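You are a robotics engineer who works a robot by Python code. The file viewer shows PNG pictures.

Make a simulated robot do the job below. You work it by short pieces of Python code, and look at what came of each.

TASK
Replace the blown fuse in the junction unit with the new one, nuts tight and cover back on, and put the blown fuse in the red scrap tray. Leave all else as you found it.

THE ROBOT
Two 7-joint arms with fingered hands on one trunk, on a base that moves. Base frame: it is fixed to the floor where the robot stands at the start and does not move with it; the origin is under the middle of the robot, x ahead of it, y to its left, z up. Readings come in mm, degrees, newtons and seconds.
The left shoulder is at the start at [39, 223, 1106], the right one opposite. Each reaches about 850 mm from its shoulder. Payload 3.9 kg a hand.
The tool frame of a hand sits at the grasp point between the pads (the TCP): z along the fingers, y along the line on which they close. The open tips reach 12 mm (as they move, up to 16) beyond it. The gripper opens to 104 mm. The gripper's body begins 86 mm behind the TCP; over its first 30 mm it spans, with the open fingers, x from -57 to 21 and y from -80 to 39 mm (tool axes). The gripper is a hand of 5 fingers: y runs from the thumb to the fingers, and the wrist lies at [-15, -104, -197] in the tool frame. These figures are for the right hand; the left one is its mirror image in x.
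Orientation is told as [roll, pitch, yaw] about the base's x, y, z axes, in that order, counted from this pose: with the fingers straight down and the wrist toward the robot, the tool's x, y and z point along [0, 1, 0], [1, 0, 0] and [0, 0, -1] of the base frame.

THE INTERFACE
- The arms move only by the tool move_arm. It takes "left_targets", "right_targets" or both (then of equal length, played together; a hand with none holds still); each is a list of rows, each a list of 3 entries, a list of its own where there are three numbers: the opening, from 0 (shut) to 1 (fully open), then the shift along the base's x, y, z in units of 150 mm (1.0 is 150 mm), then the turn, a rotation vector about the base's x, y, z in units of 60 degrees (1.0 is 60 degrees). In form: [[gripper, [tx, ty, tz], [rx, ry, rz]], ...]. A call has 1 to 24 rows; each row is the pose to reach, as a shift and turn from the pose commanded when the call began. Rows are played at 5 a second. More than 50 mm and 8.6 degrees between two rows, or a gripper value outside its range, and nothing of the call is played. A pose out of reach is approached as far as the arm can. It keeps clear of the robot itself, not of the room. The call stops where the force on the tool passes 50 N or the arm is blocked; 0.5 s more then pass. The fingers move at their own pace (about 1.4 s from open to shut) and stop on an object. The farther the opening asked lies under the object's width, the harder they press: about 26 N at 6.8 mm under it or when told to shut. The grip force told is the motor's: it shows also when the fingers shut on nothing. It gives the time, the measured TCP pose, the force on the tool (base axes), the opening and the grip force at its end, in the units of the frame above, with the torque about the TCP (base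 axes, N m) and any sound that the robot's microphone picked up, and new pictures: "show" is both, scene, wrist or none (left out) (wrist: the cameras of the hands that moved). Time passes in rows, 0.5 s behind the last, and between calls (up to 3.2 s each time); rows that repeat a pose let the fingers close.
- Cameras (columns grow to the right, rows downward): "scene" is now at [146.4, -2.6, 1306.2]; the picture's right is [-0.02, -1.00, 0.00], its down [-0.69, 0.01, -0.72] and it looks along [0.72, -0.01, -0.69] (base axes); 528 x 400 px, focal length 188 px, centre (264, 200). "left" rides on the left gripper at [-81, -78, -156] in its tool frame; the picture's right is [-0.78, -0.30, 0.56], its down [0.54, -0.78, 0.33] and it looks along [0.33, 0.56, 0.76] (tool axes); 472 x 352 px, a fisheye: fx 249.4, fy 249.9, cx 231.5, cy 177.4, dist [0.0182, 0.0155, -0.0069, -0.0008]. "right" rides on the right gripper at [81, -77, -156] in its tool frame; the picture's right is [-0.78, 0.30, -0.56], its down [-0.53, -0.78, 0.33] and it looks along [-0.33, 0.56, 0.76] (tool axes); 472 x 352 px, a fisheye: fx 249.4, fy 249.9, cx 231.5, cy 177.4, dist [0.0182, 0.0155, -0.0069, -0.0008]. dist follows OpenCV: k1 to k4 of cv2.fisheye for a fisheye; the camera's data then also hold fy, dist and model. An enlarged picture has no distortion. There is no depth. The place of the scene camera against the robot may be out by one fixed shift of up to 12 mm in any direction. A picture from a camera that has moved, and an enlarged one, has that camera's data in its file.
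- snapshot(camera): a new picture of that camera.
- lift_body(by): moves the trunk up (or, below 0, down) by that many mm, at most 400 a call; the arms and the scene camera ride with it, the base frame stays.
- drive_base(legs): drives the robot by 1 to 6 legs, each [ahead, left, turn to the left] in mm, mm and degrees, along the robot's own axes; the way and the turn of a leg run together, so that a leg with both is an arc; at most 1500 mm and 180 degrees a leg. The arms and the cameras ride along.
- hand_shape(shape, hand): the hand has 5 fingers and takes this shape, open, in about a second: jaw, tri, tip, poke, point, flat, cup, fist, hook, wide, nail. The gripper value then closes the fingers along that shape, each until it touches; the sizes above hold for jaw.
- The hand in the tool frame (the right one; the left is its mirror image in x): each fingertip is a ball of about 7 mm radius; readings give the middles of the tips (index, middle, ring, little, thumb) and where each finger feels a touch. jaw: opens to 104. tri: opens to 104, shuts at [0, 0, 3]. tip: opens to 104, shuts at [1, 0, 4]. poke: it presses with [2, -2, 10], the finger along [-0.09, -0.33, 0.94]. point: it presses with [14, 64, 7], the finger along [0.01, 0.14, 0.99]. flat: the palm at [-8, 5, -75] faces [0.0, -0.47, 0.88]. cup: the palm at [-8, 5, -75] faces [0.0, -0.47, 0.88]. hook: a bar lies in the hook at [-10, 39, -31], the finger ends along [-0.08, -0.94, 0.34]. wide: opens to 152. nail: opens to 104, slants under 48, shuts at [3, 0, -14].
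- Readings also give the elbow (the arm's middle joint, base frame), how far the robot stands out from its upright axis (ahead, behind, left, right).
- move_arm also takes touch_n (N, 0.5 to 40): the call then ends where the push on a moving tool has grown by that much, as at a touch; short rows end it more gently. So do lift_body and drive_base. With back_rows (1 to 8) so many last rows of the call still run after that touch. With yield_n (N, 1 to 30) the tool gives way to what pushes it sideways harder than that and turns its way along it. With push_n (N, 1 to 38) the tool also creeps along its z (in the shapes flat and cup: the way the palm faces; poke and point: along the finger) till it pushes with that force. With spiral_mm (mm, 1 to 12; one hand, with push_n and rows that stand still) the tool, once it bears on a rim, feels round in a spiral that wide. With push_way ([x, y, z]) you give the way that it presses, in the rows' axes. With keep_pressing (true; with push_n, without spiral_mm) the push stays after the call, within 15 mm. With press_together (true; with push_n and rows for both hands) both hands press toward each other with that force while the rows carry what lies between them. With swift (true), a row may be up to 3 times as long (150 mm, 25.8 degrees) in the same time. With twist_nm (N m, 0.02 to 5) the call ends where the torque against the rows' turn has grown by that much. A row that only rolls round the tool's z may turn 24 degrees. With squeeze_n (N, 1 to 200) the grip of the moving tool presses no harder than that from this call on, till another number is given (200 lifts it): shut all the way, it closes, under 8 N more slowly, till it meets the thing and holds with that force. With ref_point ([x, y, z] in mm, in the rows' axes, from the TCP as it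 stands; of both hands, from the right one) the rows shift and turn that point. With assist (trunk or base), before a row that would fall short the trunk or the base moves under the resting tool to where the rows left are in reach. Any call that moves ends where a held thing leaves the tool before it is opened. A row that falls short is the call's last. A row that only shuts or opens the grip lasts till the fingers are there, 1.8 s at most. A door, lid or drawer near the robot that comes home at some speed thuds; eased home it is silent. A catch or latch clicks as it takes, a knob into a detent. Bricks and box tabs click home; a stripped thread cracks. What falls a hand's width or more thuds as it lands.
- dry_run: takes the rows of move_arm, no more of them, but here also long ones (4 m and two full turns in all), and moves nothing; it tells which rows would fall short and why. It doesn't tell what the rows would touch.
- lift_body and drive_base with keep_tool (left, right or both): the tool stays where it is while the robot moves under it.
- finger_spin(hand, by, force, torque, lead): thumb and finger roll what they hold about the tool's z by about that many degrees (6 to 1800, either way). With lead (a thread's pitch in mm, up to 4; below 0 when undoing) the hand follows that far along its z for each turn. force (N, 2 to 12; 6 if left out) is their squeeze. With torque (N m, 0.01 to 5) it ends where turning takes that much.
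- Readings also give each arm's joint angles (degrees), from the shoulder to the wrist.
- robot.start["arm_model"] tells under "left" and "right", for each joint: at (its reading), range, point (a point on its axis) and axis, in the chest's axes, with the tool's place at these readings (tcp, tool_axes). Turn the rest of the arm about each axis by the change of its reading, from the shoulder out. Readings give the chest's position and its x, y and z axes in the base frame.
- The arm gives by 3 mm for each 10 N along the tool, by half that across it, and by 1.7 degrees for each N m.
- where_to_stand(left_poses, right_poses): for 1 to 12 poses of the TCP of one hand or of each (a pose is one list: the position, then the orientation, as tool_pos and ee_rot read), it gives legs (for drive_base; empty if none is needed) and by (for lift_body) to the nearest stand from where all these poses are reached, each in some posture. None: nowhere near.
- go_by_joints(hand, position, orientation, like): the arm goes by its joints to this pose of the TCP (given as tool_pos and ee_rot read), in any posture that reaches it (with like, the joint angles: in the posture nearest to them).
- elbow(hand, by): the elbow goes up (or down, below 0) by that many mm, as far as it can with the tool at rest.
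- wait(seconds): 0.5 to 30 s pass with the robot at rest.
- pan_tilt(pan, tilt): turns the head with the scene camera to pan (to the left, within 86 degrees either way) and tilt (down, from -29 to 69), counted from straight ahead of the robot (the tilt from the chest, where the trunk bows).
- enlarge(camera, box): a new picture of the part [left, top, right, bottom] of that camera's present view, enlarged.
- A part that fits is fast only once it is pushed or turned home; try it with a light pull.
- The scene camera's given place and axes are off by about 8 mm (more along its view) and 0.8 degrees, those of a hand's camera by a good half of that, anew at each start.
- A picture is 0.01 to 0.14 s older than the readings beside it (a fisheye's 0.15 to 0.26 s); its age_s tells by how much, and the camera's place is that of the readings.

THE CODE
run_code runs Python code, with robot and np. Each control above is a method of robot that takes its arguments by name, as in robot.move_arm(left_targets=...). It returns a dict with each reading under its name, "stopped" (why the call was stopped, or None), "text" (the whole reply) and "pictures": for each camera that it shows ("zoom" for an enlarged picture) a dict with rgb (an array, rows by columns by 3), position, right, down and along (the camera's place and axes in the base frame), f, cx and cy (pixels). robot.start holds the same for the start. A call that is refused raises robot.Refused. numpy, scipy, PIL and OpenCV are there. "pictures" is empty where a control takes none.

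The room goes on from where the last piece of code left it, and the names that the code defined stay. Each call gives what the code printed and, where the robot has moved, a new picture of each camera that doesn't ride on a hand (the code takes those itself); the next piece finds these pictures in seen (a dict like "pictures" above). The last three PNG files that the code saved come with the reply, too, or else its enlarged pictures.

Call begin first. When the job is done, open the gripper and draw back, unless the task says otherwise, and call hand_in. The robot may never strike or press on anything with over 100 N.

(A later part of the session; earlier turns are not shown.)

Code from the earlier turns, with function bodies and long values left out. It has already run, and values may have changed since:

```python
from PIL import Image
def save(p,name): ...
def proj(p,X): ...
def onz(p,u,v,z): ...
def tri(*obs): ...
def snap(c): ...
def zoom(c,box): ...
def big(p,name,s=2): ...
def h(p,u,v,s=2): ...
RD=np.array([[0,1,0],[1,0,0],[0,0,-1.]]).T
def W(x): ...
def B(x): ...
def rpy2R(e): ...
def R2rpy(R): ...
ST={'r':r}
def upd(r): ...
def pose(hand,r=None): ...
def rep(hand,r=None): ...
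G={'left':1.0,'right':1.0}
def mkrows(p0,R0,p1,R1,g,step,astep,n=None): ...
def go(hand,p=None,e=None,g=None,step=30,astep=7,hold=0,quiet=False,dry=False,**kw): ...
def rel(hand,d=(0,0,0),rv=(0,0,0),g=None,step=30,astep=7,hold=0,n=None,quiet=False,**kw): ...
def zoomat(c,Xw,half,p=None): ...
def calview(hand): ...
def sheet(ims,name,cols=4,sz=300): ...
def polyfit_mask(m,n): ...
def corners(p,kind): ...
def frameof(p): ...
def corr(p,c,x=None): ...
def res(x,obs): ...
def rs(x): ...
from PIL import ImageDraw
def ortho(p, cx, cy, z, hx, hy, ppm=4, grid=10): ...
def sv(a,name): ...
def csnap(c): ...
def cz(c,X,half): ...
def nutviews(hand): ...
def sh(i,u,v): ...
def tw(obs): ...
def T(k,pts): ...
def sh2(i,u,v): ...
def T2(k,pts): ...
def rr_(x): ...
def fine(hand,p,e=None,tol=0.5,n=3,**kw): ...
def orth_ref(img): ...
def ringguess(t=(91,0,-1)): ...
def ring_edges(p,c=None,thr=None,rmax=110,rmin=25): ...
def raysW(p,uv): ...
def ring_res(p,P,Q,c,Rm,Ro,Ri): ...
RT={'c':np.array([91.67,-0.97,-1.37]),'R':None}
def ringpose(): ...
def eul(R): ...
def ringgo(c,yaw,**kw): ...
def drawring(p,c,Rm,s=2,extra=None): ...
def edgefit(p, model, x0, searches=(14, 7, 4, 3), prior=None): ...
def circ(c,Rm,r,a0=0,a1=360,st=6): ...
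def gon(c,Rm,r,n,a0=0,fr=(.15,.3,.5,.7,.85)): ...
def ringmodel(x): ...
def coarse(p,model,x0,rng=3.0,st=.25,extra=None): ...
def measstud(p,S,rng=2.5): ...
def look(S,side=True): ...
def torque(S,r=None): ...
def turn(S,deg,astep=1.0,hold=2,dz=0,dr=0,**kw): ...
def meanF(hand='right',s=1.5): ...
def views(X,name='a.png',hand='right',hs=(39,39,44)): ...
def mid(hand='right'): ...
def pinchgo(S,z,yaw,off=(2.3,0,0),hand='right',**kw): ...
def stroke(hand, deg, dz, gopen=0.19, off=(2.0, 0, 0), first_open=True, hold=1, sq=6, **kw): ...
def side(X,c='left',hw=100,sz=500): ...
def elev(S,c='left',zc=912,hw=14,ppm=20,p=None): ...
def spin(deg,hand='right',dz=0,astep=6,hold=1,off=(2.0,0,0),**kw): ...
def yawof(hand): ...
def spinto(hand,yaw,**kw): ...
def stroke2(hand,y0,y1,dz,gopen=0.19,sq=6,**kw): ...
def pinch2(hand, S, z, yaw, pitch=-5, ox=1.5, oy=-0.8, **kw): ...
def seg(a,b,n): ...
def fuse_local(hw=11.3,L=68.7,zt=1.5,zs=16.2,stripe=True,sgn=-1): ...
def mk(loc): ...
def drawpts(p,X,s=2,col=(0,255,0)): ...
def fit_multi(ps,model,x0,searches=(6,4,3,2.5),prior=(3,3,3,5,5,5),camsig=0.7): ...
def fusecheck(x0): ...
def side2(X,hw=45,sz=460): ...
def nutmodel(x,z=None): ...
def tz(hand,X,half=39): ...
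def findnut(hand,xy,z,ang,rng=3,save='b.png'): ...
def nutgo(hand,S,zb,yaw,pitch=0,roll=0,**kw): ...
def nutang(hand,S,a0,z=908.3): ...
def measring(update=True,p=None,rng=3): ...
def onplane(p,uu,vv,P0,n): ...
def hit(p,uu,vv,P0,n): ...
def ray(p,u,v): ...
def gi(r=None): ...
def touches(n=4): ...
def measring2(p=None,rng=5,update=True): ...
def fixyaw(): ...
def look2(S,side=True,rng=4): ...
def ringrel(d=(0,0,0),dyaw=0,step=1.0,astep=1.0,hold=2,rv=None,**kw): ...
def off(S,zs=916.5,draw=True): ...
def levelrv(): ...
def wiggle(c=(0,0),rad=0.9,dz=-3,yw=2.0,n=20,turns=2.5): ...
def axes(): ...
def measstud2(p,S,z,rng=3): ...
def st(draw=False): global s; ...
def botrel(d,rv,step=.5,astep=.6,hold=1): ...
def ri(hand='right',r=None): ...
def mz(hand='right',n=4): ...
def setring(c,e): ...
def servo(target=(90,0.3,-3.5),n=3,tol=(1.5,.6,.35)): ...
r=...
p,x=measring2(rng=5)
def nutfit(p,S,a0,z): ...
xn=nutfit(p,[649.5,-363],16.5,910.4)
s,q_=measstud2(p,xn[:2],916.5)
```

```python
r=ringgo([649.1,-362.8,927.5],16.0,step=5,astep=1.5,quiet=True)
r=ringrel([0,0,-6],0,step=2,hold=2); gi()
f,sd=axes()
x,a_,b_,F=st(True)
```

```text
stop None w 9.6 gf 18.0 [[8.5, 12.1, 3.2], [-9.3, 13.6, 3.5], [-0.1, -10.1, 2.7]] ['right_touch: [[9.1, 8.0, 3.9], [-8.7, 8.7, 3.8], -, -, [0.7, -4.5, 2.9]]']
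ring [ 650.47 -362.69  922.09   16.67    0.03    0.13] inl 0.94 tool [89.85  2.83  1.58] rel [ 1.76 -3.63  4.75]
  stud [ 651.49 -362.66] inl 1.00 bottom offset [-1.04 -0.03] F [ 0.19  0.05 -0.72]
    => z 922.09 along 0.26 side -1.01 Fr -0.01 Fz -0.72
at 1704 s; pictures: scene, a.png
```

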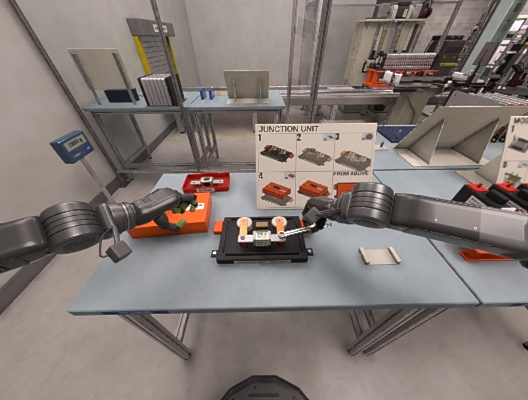

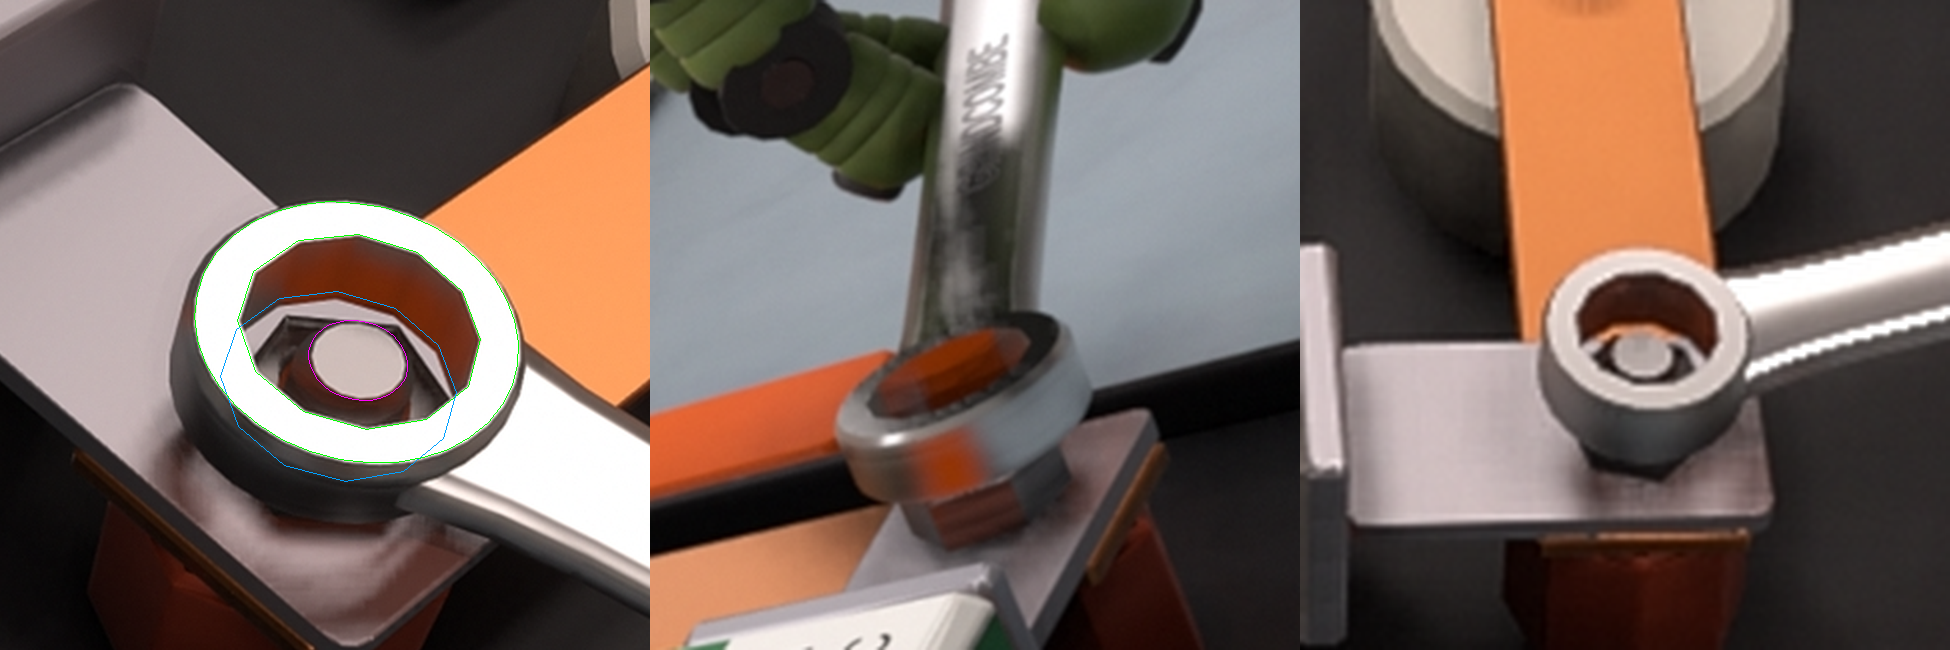

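```python
def raster(a0,a1,ns=4,amp=2.3,c=0.0,dz=-1.0,per=5,sgn=1):
    rows=[]; n=ns*per
    for k in range(1,n+1):
        ph=k/per; tri_=2/np.pi*np.arcsin(np.sin(np.pi*ph))
        d=f*(a0+(a1-a0)*k/n)+sd*(c+sgn*amp*tri_)+np.array([0,0,dz*k/n])
        rows.append([G['right'],(B(d)/150).tolist(),[0,0,0]])
    return upd(robot.move_arm(right_targets=rows+[rows[-1]],show='none'))
r=ringrel(-0.95*f+1.0*sd,0,step=.6,hold=1)
r=ringrel([0,0,-4.8],0,step=1.2,hold=1)
x,a_,b_,F=st(False)
for k in range(3):
    if x[2]<918.2 or r['stopped']: break
    r=raster(0,0.6,c=-b_*.7,dz=-0.8)
    x,a_,b_,F=st(True)
gi()
```

```text
ring [ 648.31 -364.9   918.68   18.1     1.67   -1.  ] inl 0.96 tool [89.96  0.84 -0.78] rel [ 3.06 -1.88  3.7 ]
  stud [ 649.21 -363.35] inl 1.00 bottom offset [-0.84 -1.27] F [-0.22  0.34 -0.86]
    => z 918.68 along -0.99 side -1.15 Fr 0.39 Fz -0.86
ring [ 649.63 -363.46  918.82   16.91    2.11   -0.95] inl 1.00 tool [90.55  2.38 -1.45] rel [ 1.84 -1.53  3.67]
  stud [ 649.34 -362.95] inl 1.00 bottom offset [ 0.33 -0.16] F [ 0.3  -0.33 -0.91]
    => z 918.82 along -0.24 side 0.28 Fr -0.40 Fz -0.91
ring [ 648.74 -363.53  919.49   16.86    2.64   -0.45] inl 0.94 tool [89.45  2.56 -2.39] rel [ 1.75 -1.01  4.17]
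  stud [ 648.69 -362.44] inl 0.96 bottom offset [-0.   -0.68] F [-0.   -0.37 -0.45]
    => z 919.49 along -0.66 side -0.19 Fr -0.36 Fz -0.45
ring [ 648.46 -361.53  919.93   16.95    2.92   -1.15] inl 0.98 tool [89.5   2.12 -2.87] rel [ 1.81 -0.73  3.48]
  stud [ 649.47 -361.2 ] inl 0.93 bottom offset [-0.97  0.15] F [-0.13  0.12 -0.65]
    => z 919.93 along 0.41 side -0.89 Fr 0.15 Fz -0.65
stop None w 9.7 gf 18.0 [[8.9, 11.6, 3.9], [-9.3, 13.6, 3.5], [-1.2, -10.4, 1.7]] ['right_touch: [[8.2, 7.5, 3.4], [-9.6, 8.9, 3.6], -, -, [-1.0, -5.7, 2.7]]']
at 1721 s; pictures: scene, a.png
```

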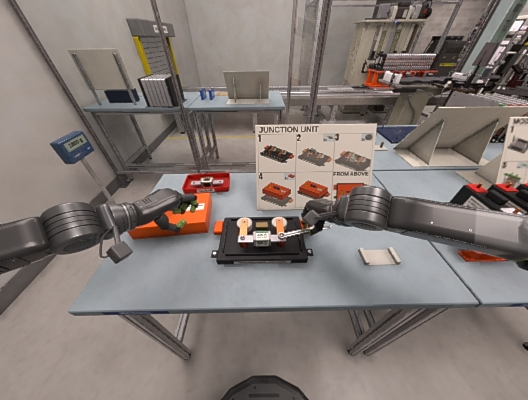

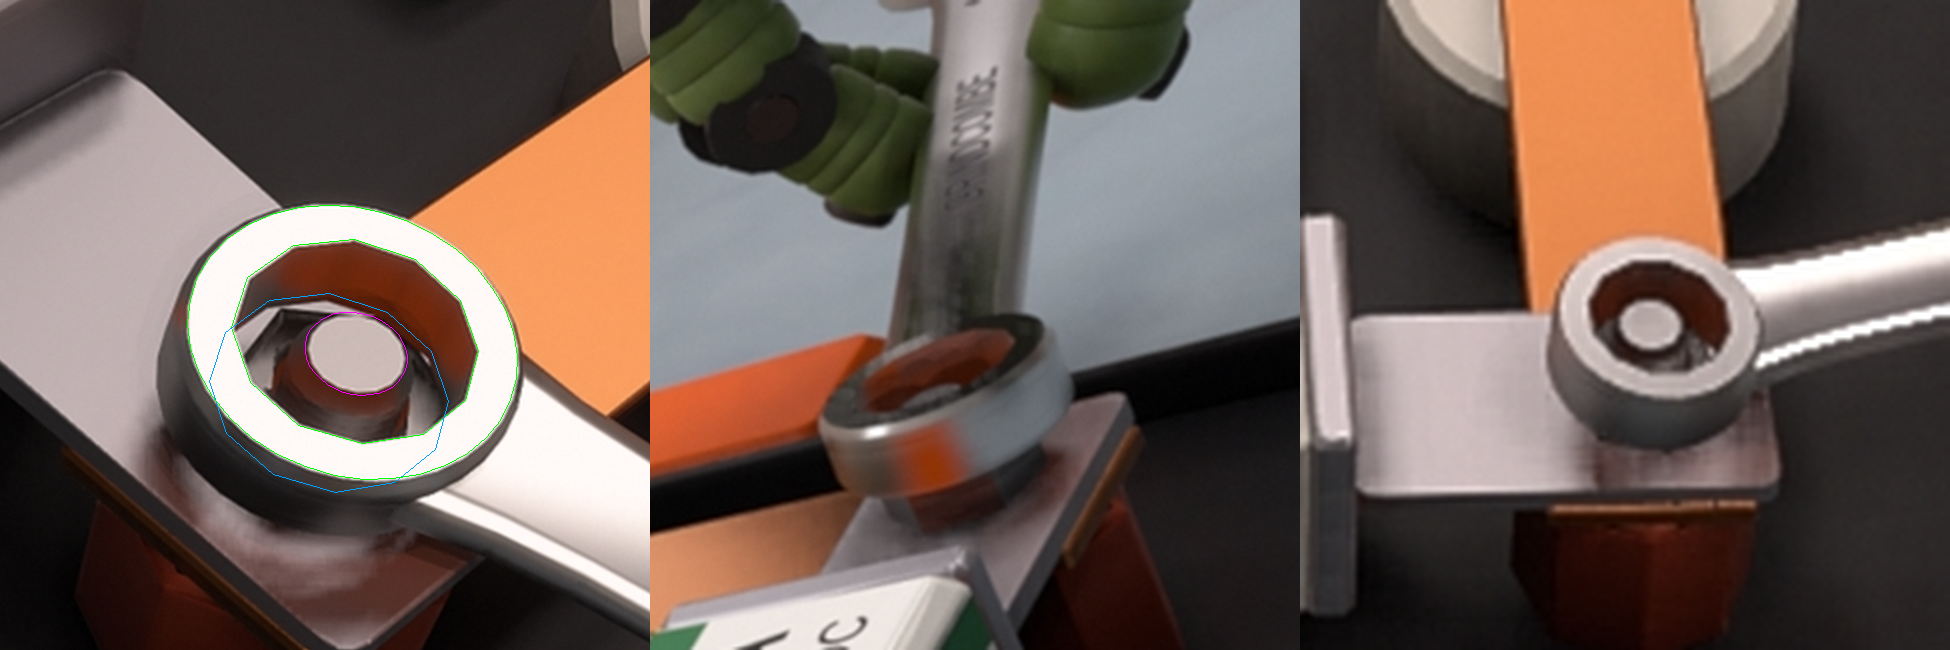

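```python
r=ringrel([0,0,2.5],0,step=1.3,hold=1)
r=rel('right',g=0.075,hold=3,quiet=True); gi()
r=rel('right',hold=3,squeeze_n=200,quiet=True); gi()
for k in range(3):
    upd(robot.wait(seconds=1.5)); p,x=measring2(rng=4); print(ST['r']['right_grasp_force'],ST['r']['right_grip_width'],W(ST['r']['right_mean force']))
gi()
```

```text
stop None w 9.9 gf 11.1 [[9.3, 12.9, 3.4], [-9.3, 13.6, 3.5], [-0.3, -10.1, 3.0]] ['right_touch: [[8.4, 7.8, 3.7], [-9.3, 8.6, 3.6], -, -, [-1.2, -5.4, 3.7]]']
stop None w 10.0 gf 8.9 [[9.3, 12.9, 3.4], [-9.3, 13.6, 3.5], [-0.5, -11.9, 2.7]] ['right_touch: [[8.8, 6.6, 3.3], [-9.8, 8.1, 4.5], -, -, [-1.2, -6.1, 3.1]]']
ring [ 650.29 -361.91  919.97   16.93    1.8    -2.  ] inl 0.97 tool [89.55  2.14 -0.39] rel [ 1.88 -1.84  2.62]
6.5 9.4 [-0.2   0.02 -0.64]
ring [ 648.52 -362.78  920.2    16.4     1.59   -1.43] inl 0.85 tool [89.2   0.23 -0.89] rel [ 1.37 -2.09  3.16]
8.3 10.3 [-0.21  0.22 -0.71]
ring [ 650.13 -362.15  920.14   16.73    1.62   -1.27] inl 0.97 tool [89.38  1.94 -0.68] rel [ 1.69 -2.04  3.34]
10.8 9.9 [-0.09 -0.03 -0.65]
stop None w 9.9 gf 10.8 [[9.8, 12.9, 3.7], [-9.3, 13.6, 3.5], [0.2, -11.2, 2.7]] ['right_touch: [[9.1, 7.3, 4.0], [-9.1, 7.6, 4.6], -, -, [0.4, -6.1, 3.3]]']
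at 1728 s; pictures: scene, 2060_zoom.png, 2063_zoom.png, 2066_zoom.png
```

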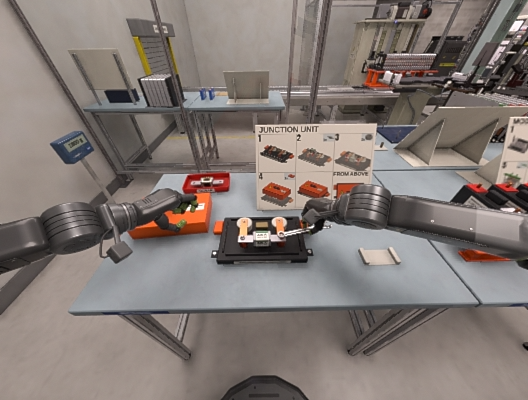

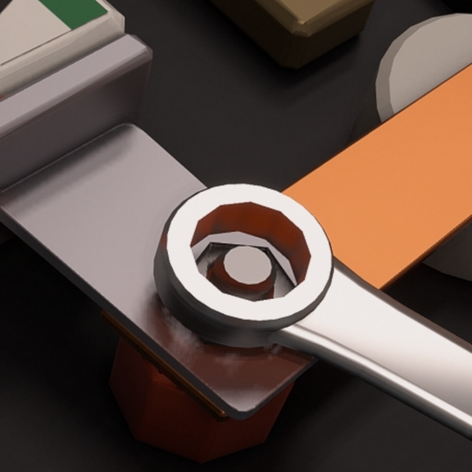

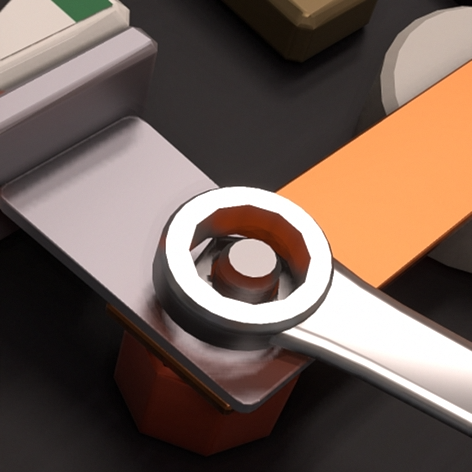

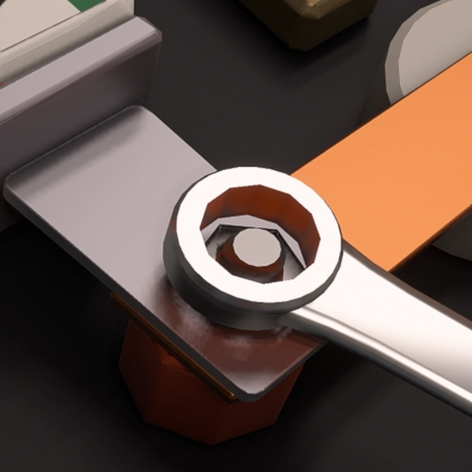

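```python
import os,glob
print(os.getcwd()); fs=sorted(glob.glob('*.png')); print(len(fs)); print(fs[:20],fs[-10:])
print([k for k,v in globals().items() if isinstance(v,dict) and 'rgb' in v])
```

```text
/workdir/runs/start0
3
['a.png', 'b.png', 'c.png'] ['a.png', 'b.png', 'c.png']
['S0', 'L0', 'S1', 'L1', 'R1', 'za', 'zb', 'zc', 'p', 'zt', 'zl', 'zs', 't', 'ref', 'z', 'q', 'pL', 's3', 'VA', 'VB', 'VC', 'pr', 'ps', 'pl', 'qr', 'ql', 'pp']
at 1728 s; pictures: none, as the robot has not moved
```

```python
names=['za','zb','zc','zt','zl','zs','t','ref','z','pL','s3','R1']
ims=[]
for n in names:
    im=Image.fromarray(globals()[n]['rgb']).resize((472,400)); ImageDraw.Draw(im).text((5,5),n,fill=(255,255,0)); ims.append(np.array(im))
sv(np.vstack([np.hstack(ims[i:i+4]) for i in (0,4,8)]),'a.png')
```

```text
at 1728 s; pictures: a.png
```

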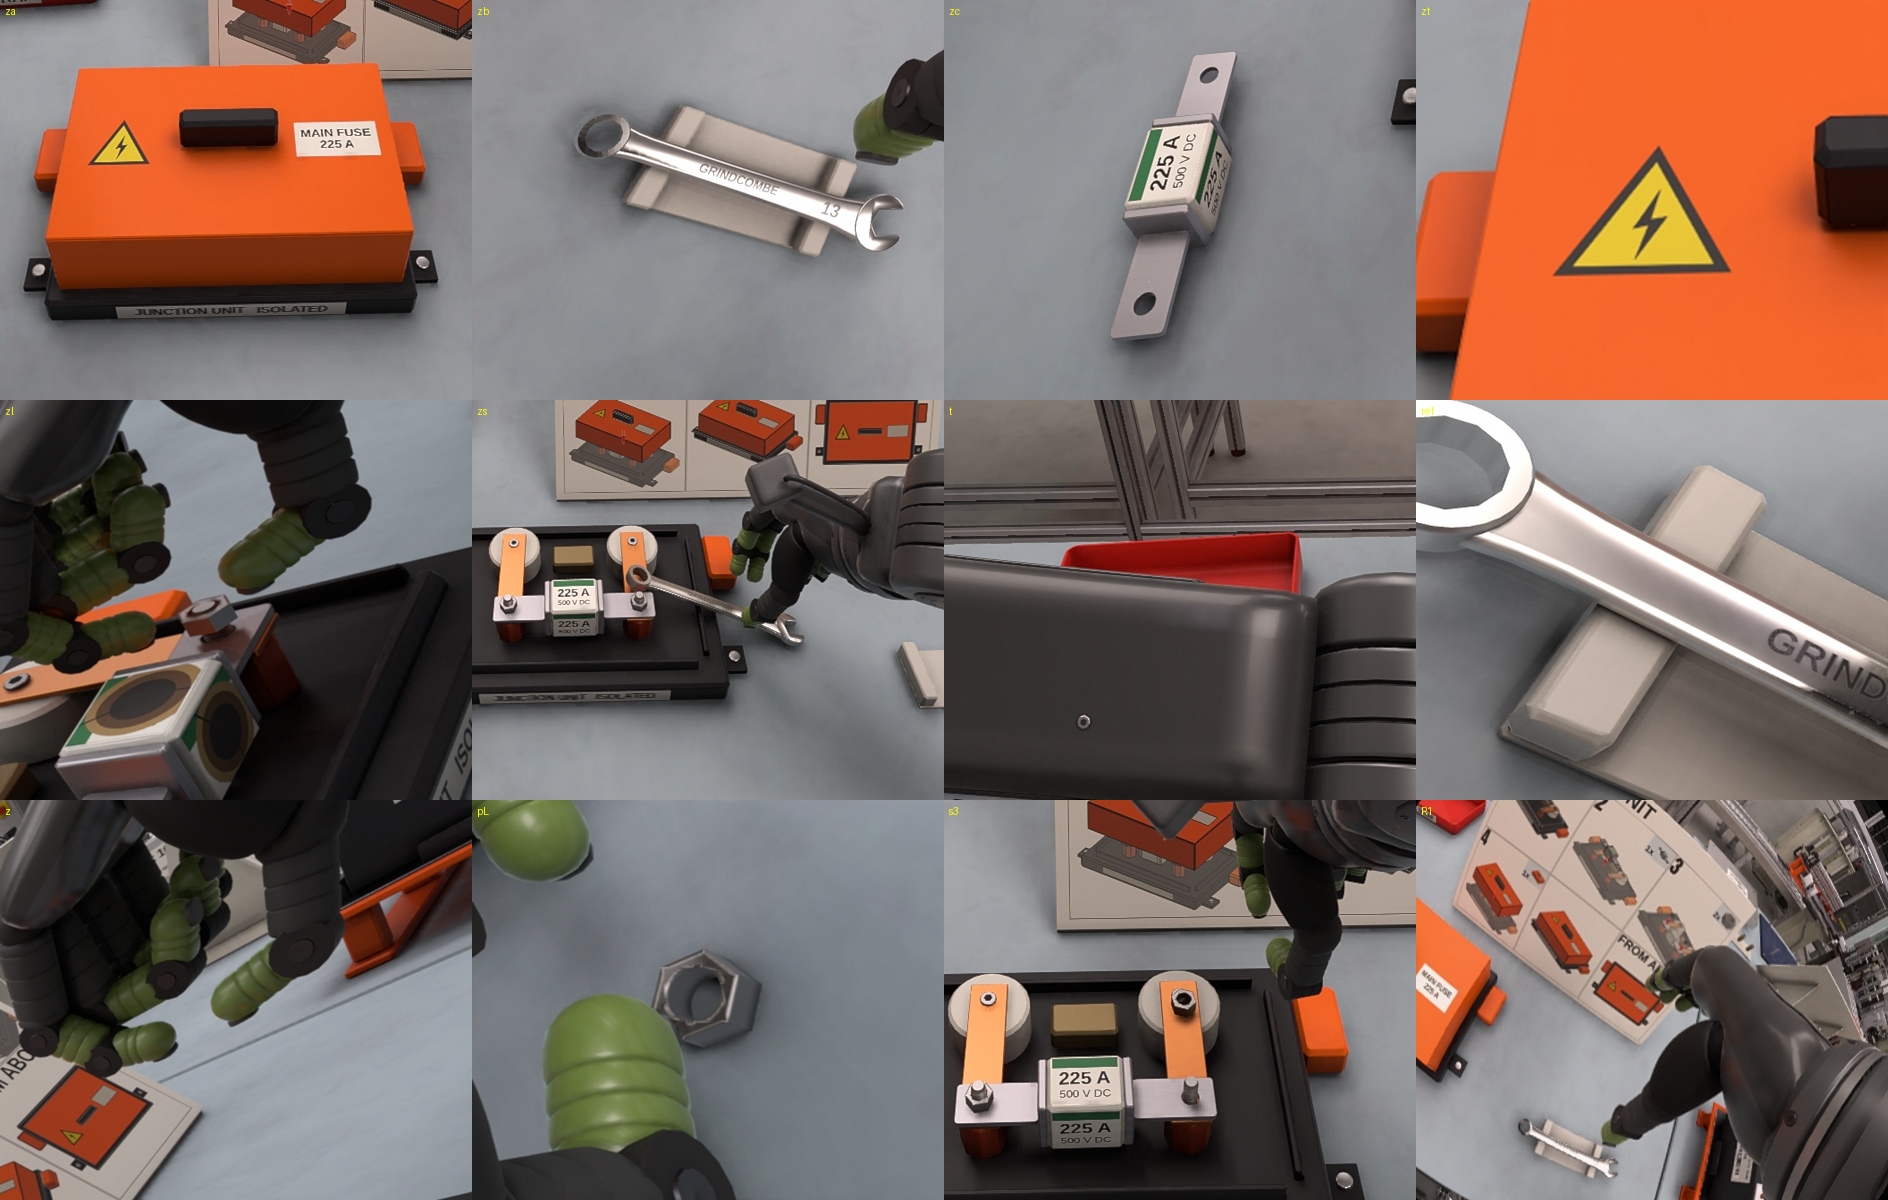

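```python
import linecache
r=rel('right',g=0.04,hold=2,squeeze_n=18,quiet=True); gi()
r=ringrel([0,0,3],0,step=1.5,hold=0)
c,Rm=ringpose()
r=ringgo([649.3,-362.8,923],-14,step=8,astep=3,hold=2,ref_point=None) if False else ringrel([0,0,0],-30.5,astep=3,hold=2)
gi(); upd(robot.wait(seconds=.5)); p,x=measring2(rng=5)
f,sd=axes()
x,a_,b_,F=st(True)
```

```text
stop None w 9.1 gf 17.9 [[8.1, 12.0, 4.2], [-9.3, 13.6, 3.5], [0.2, -11.2, 2.7]] ['right_touch: [[8.3, 8.2, 4.4], [-9.2, 7.8, 4.2], -, -, [0.2, -6.1, 3.5]]']
stop None w 9.0 gf 18.4 [[8.1, 12.0, 4.2], [-9.3, 13.6, 3.5], [0.2, -11.2, 2.7]] ['right_touch: [[7.9, 7.5, 4.1], [-7.8, 8.1, 4.2], -, -, [0.3, -5.9, 3.1]]']
ring [ 651.81 -363.77  920.56  -14.61    1.24   -1.05] inl 0.97 tool [89.28  2.95  0.68] rel [ 0.78 -2.29  3.8 ]
ring [ 650.74 -363.75  919.63  -13.47    0.25   -0.46] inl 1.00 tool [88.96  1.83  1.6 ] rel [ 2.01 -3.18  4.46]
  stud [ 651.25 -359.36] inl 0.69 bottom offset [-0.43 -4.37] F [ 0.3  -0.13 -0.18]
    => z 919.63 along -4.34 side 0.68 Fr -0.05 Fz -0.18
at 1734 s; pictures: scene, a.png
```

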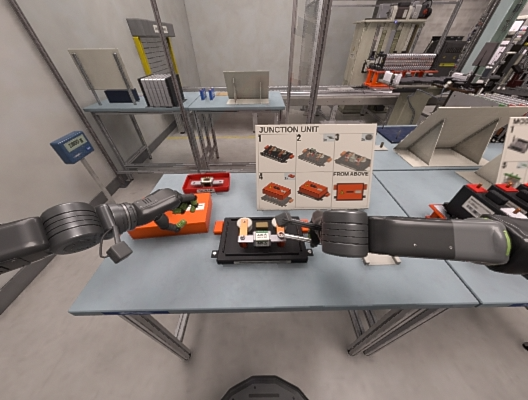

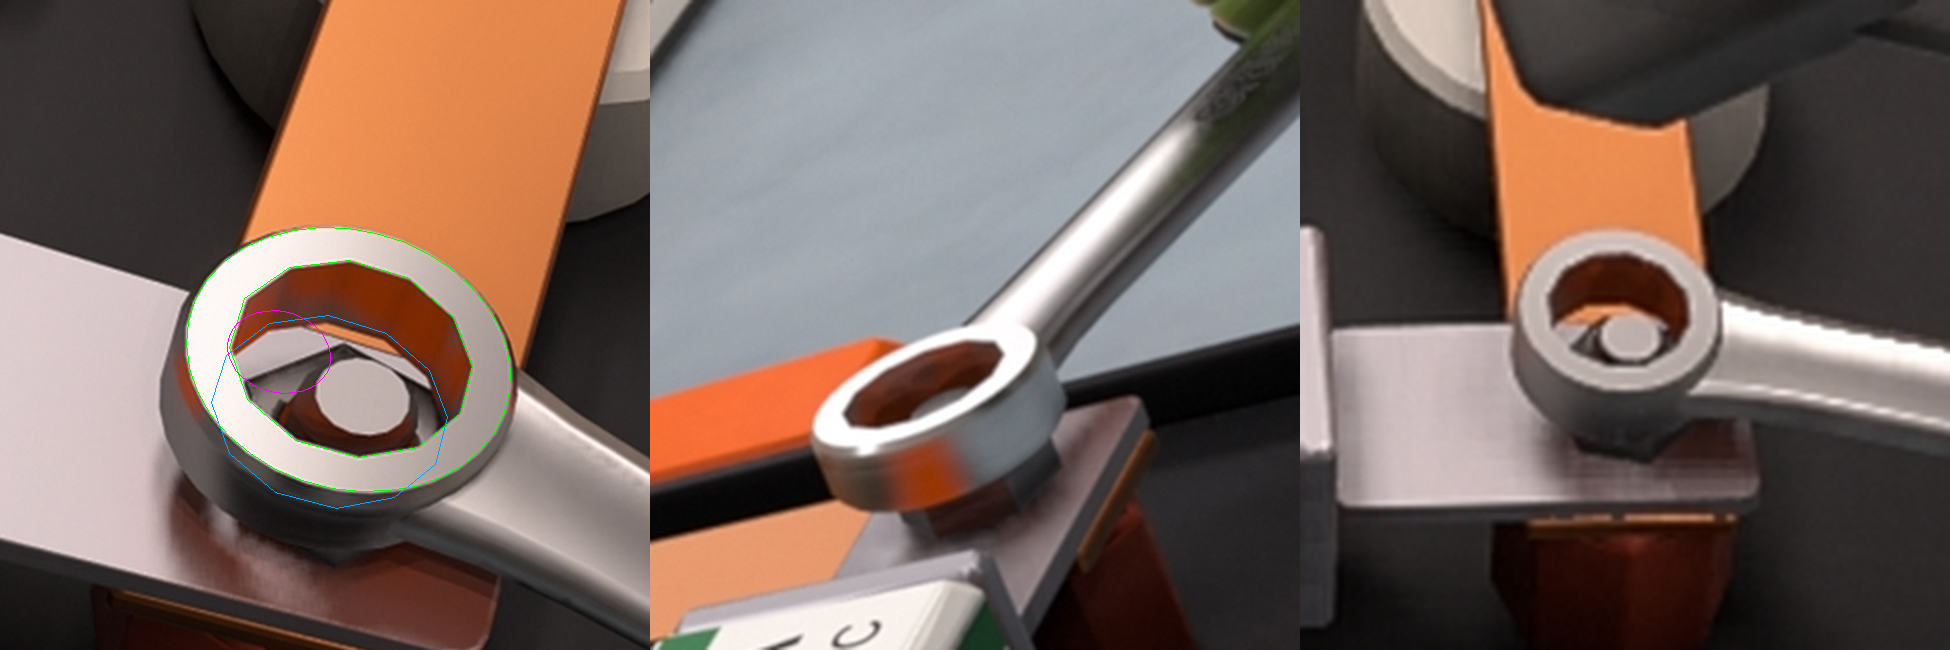

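```python
s=np.array([649.8,-365.3])
x,a_,b_,F=st(False)
if abs(a_)<3 and abs(b_)<3:
    r=ringrel((0.5-a_)*f-b_*sd,0,step=.5,hold=1)
    r=ringrel([0,0,-2.5],0,step=1,hold=1)
    x,a_,b_,F=st(True)
    for k in range(2):
        if x[2]<917.8 or r['stopped']: break
        r=raster(0,-0.7 if a_>0 else 0.7,c=-b_*.7,dz=-0.8,amp=1.8)
        x,a_,b_,F=st(True)
gi()
```

```text
ring [ 650.6  -363.85  919.63  -13.69    0.29   -0.38] inl 1.00 tool [88.93  1.75  1.48] rel [ 1.78 -3.15  4.53]
  stud [ 649.73 -365.17] inl 1.00 bottom offset [0.94 1.35] F [-0.28  0.23 -0.83]
    => z 919.63 along 1.54 side 0.57 Fr 0.15 Fz -0.83
ring [ 648.99 -365.46  918.83  -13.83    1.     -0.5 ] inl 1.00 tool [88.94  2.02  0.41] rel [ 1.58 -2.47  4.39]
  stud [ 649.57 -365.64] inl 1.00 bottom offset [-0.48  0.3 ] F [-0.08 -0.05 -0.81]
    => z 918.83 along 0.17 side -0.54 Fr -0.07 Fz -0.81
ring [ 649.6  -363.59  915.26  -14.6    -0.68   -1.32] inl 0.98 tool [89.71  2.06  2.94] rel [ 0.96 -4.2   3.54]
  stud [ 649.78 -363.75] inl 1.00 bottom offset [-0.01  0.01] F [ 0.12 -0.03 -0.79]
    => z 915.26 along 0.00 side -0.01 Fr -0.00 Fz -0.79
stop None w 8.2 gf 16.9 [[8.3, 12.2, 3.5], [-8.1, 14.0, 3.9], [0.7, -10.8, 2.5]] ['right_touch: [[8.7, 8.0, 3.8], [-7.5, 8.1, 3.5], -, -, [-0.2, -6.0, 2.7]]']
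at 1741 s; pictures: scene, a.png
```

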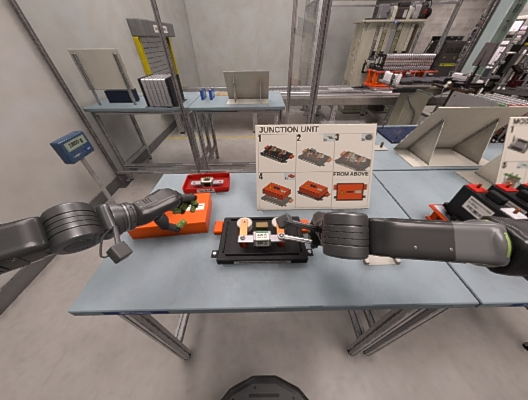

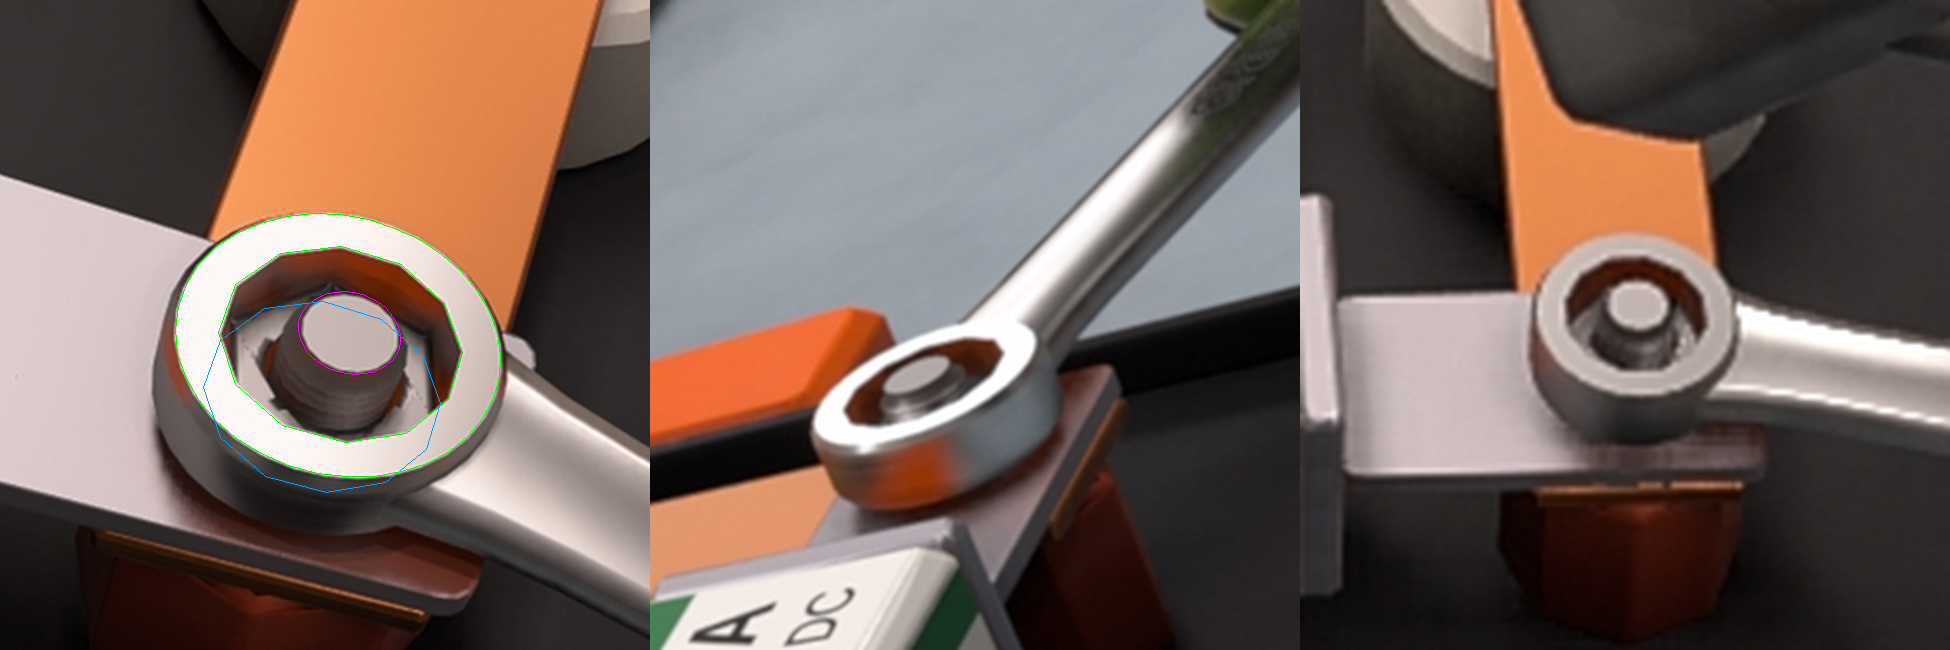

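```python
r=ringrel([0,0,-2.6],0,step=.8,hold=1)
x,a_,b_,F=st(False)
LOG=[]
def tq(S,n=2):
    T=[];Fr=[];Fz=[];Mz=[]
    for i in range(n):
        r=upd(robot.wait(seconds=.6)); p,R=pose('right'); F=W(r['right_mean force']); arm=(p-np.r_[S,p[2]])/1000
        T.append(np.cross(arm,F)[2]); Mz.append(r['right_moment'][2]); Fr.append(F@arm/np.linalg.norm(arm)); Fz.append(F[2])
        hs=[l for l in r['text'].split('\n') if 'heard' in l]
        if hs: print(hs)
    return np.mean(T),np.mean(Mz),np.mean(Fr),np.mean(Fz)
def turn2(S,deg,dr=0,dz=0,astep=1.5,n=2,**kw):
    p,R=pose('right'); v=np.r_[S,p[2]]-p; L=np.hypot(*RT['c'][:2]); v2=R@RT['c']; v2[2]=0
    v=.5*(v+v2); er=-v/np.linalg.norm(v)
    r=rel('right',np.array([0,0,dz])+dr*er,[0,0,deg],astep=astep,hold=0,quiet=True,ref_point=B(v).tolist(),**kw)
    hs=[l for l in r['text'].split('\n') if 'heard' in l]; stp=r['stopped']
    t,m,fr,fz=tq(S,n); r=ST['r']; y=yawof('right')
    print('yaw %.1f T %.3f (+Mz %.2f) Fr %.1f Fz %.1f'%(y,t,m,fr,fz),'w',r['right_grip_width'],'gf',r['right_grasp_force'],[(r.get('right_touch') or [None]*5)[i] for i in (0,1,4)],hs,stp or '')
    LOG.append((y,t,m)); return t+m,fr,stp,hs
S_=np.array([649.7,-364.2]); fr=0
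for k in range(9):
    t,fr,stp,hs=turn2(S_,-3,dr=np.clip(fr*.25,-.7,.7))
    if abs(t)>0.4 or stp or hs: break
x,a_,b_,F=st(True)
```

```text
ring [ 649.22 -363.93  915.55  -14.3     0.98   -0.98] inl 0.98 tool [89.75  2.97  0.72] rel [ 1.22 -2.52  3.89]
  stud [ 649.5  -363.96] inl 1.00 bottom offset [-0.1   0.14] F [-0.26 -1.8  -0.7 ]
    => z 915.55 along 0.11 side -0.13 Fr -1.81 Fz -0.70
yaw -18.4 T 0.041 (+Mz -0.03) Fr 2.3 Fz -0.7 w 8.4 gf 16.8 [[9.6, 8.4, 4.3], [-8.8, 7.9, 4.3], [0.1, -5.9, 3.4]] [] 
yaw -21.6 T 0.064 (+Mz -0.01) Fr 1.1 Fz -0.8 w 9.4 gf 18.1 [[10.5, 7.7, 3.9], [-10.0, 8.8, 4.4], [-0.3, -5.1, 3.6]] [] 
yaw -24.2 T 0.093 (+Mz 0.01) Fr -0.3 Fz -0.6 w 9.0 gf 17.6 [[10.1, 8.4, 3.5], [-9.0, 8.7, 4.3], [-0.1, -5.4, 3.3]] [] 
yaw -27.6 T 0.080 (+Mz 0.01) Fr -0.3 Fz -0.9 w 9.2 gf 18.4 [[8.6, 8.3, 2.5], [-9.6, 7.4, 4.6], [-0.5, -5.9, 2.8]] [] 
yaw -30.5 T 0.062 (+Mz 0.03) Fr 0.1 Fz -0.5 w 10.1 gf 17.9 [[8.0, 8.2, 3.4], [-9.4, 9.0, 3.2], [-0.3, -5.2, 3.0]] [] 
yaw -33.2 T 0.058 (+Mz 0.03) Fr -0.4 Fz -0.3 w 10.1 gf 17.8 [[7.8, 7.8, 3.7], [-9.2, 9.3, 3.5], [0.0, -5.1, 3.3]] [] 
yaw -36.2 T 0.099 (+Mz -0.02) Fr 0.0 Fz -0.4 w 9.2 gf 18.0 [[8.1, 7.8, 3.1], [-9.3, 8.7, 3.7], [-1.9, -6.4, 2.5]] [] 
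yaw -39.3 T 0.113 (+Mz 0.01) Fr 0.3 Fz -0.2 w 8.7 gf 18.4 [[9.0, 8.2, 3.9], [-8.8, 9.7, 4.5], [0.3, -4.9, 2.8]] [] 
yaw -42.3 T 0.130 (+Mz 0.01) Fr 1.5 Fz -0.1 w 8.5 gf 16.6 [[8.9, 7.7, 3.7], [-10.3, 8.7, 3.6], [0.7, -5.3, 2.4]] [] 
ring [ 649.19 -366.05  913.67  -40.97    0.17   -0.17] inl 0.94 tool [89.22  2.73  1.23] rel [ 1.32 -3.12  4.61]
  stud [ 648.39 -365.52] inl 1.00 bottom offset [ 0.85 -0.53] F [ 0.19 -2.08 -0.11]
    => z 913.67 along -0.30 side 0.95 Fr -1.97 Fz -0.11
at 1763 s; pictures: scene, a.png
```

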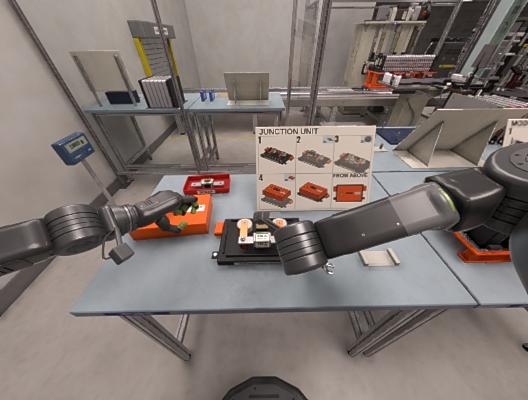

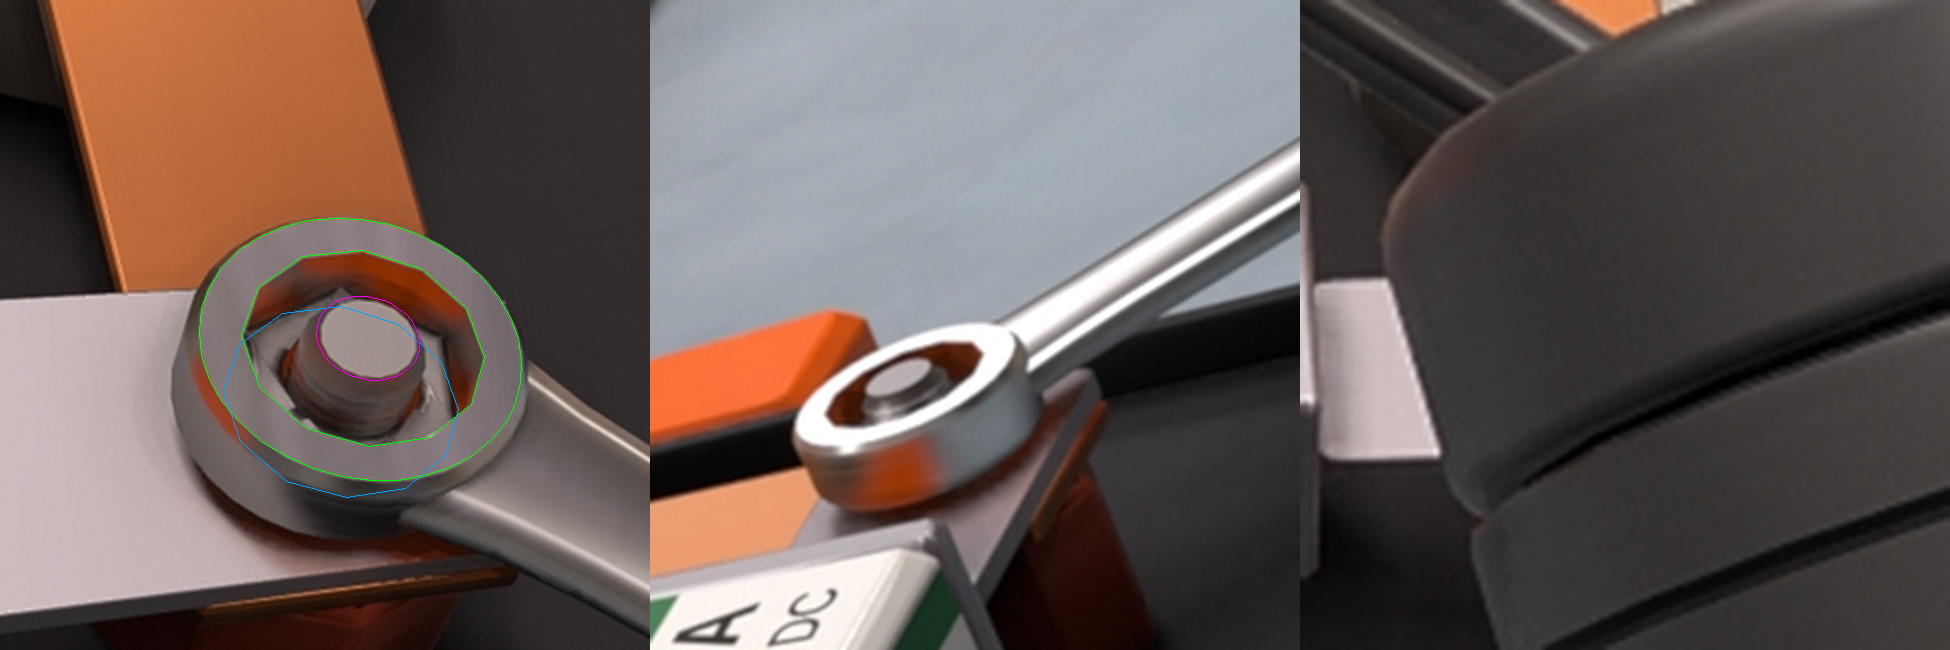

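```python
S_=np.array([648.7,-365.2])
for k in range(11):
    t,fr,stp,hs=turn2(S_,-4,dr=np.clip(fr*.25,-.7,.7))
    if abs(t)>0.5 or stp or hs: break
x,a_,b_,F=st(True); print(ST['r']['right_joint angles'])
```

```text
yaw -46.3 T 0.137 (+Mz 0.00) Fr 1.1 Fz 0.1 w 8.8 gf 17.8 [[9.7, 7.3, 4.4], [-10.9, 8.6, 3.7], [0.3, -5.1, 2.4]] [] 
yaw -50.3 T 0.080 (+Mz 0.03) Fr -0.1 Fz -0.4 w 9.1 gf 18.1 [[7.9, 8.3, 4.6], [-9.4, 9.1, 4.7], [0.0, -5.6, 2.3]] [] 
yaw -54.2 T 0.104 (+Mz -0.01) Fr -0.8 Fz -0.4 w 9.0 gf 18.0 [[8.1, 8.1, 4.5], [-8.9, 9.0, 4.4], [-0.7, -5.4, 3.0]] [] 
yaw -58.2 T 0.135 (+Mz 0.00) Fr 0.6 Fz 0.1 w 9.0 gf 18.2 [[8.2, 7.7, 3.9], [-8.9, 9.1, 3.9], [-1.4, -4.9, 3.6]] [] 
yaw -62.5 T 0.190 (+Mz 0.01) Fr -0.7 Fz -0.4 w 9.0 gf 17.4 [[7.3, 8.5, 4.5], [-9.2, 9.5, 4.2], [-0.6, -5.1, 3.4]] [] 
yaw -66.4 T 0.212 (+Mz 0.01) Fr 0.1 Fz -0.0 w 9.0 gf 17.8 [[8.1, 7.8, 4.4], [-8.6, 9.2, 3.4], [-0.7, -4.4, 2.9]] [] 
yaw -70.7 T 0.275 (+Mz -0.01) Fr 0.9 Fz -0.1 w 9.0 gf 17.4 [[8.7, 8.6, 4.3], [-8.8, 9.4, 4.1], [-1.3, -4.8, 3.9]] [] 
yaw -74.8 T 0.263 (+Mz 0.00) Fr 0.9 Fz -0.2 w 10.4 gf 18.2 [[10.3, 7.8, 2.7], [-8.8, 9.0, 4.2], [0.5, -5.1, 1.5]] [] 
yaw -78.5 T 0.320 (+Mz -0.03) Fr 1.0 Fz -0.5 w 10.3 gf 18.0 [[9.5, 8.5, 3.4], [-9.1, 8.4, 3.5], [0.1, -4.4, 2.4]] [] 
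yaw -82.2 T 0.330 (+Mz 0.03) Fr 1.5 Fz 0.3 w 9.4 gf 17.6 [[7.4, 7.8, 3.2], [-8.2, 9.2, 3.7], [-0.3, -4.8, 2.8]] [] 
yaw -86.4 T 0.341 (+Mz -0.01) Fr 0.3 Fz -0.1 w 10.0 gf 17.8 [[8.6, 8.8, 4.1], [-7.4, 9.3, 2.2], [-0.4, -5.6, 2.8]] [] 
ring [ 646.28 -365.41  914.3   -84.89    0.09    0.5 ] inl 0.99 tool [89.91  2.29  1.37] rel [ 1.5  -3.28  5.29]
  stud [ 646.15 -364.86] inl 1.00 bottom offset [ 0.13 -0.48] F [ 0.21 -3.59 -0.13]
    => z 914.30 along -0.43 side 0.25 Fr -3.43 Fz -0.13
[101.9, 4.3, -110.7, 100.0, -87.6, 110.6, 0.4]
at 1788 s; pictures: scene, a.png
```

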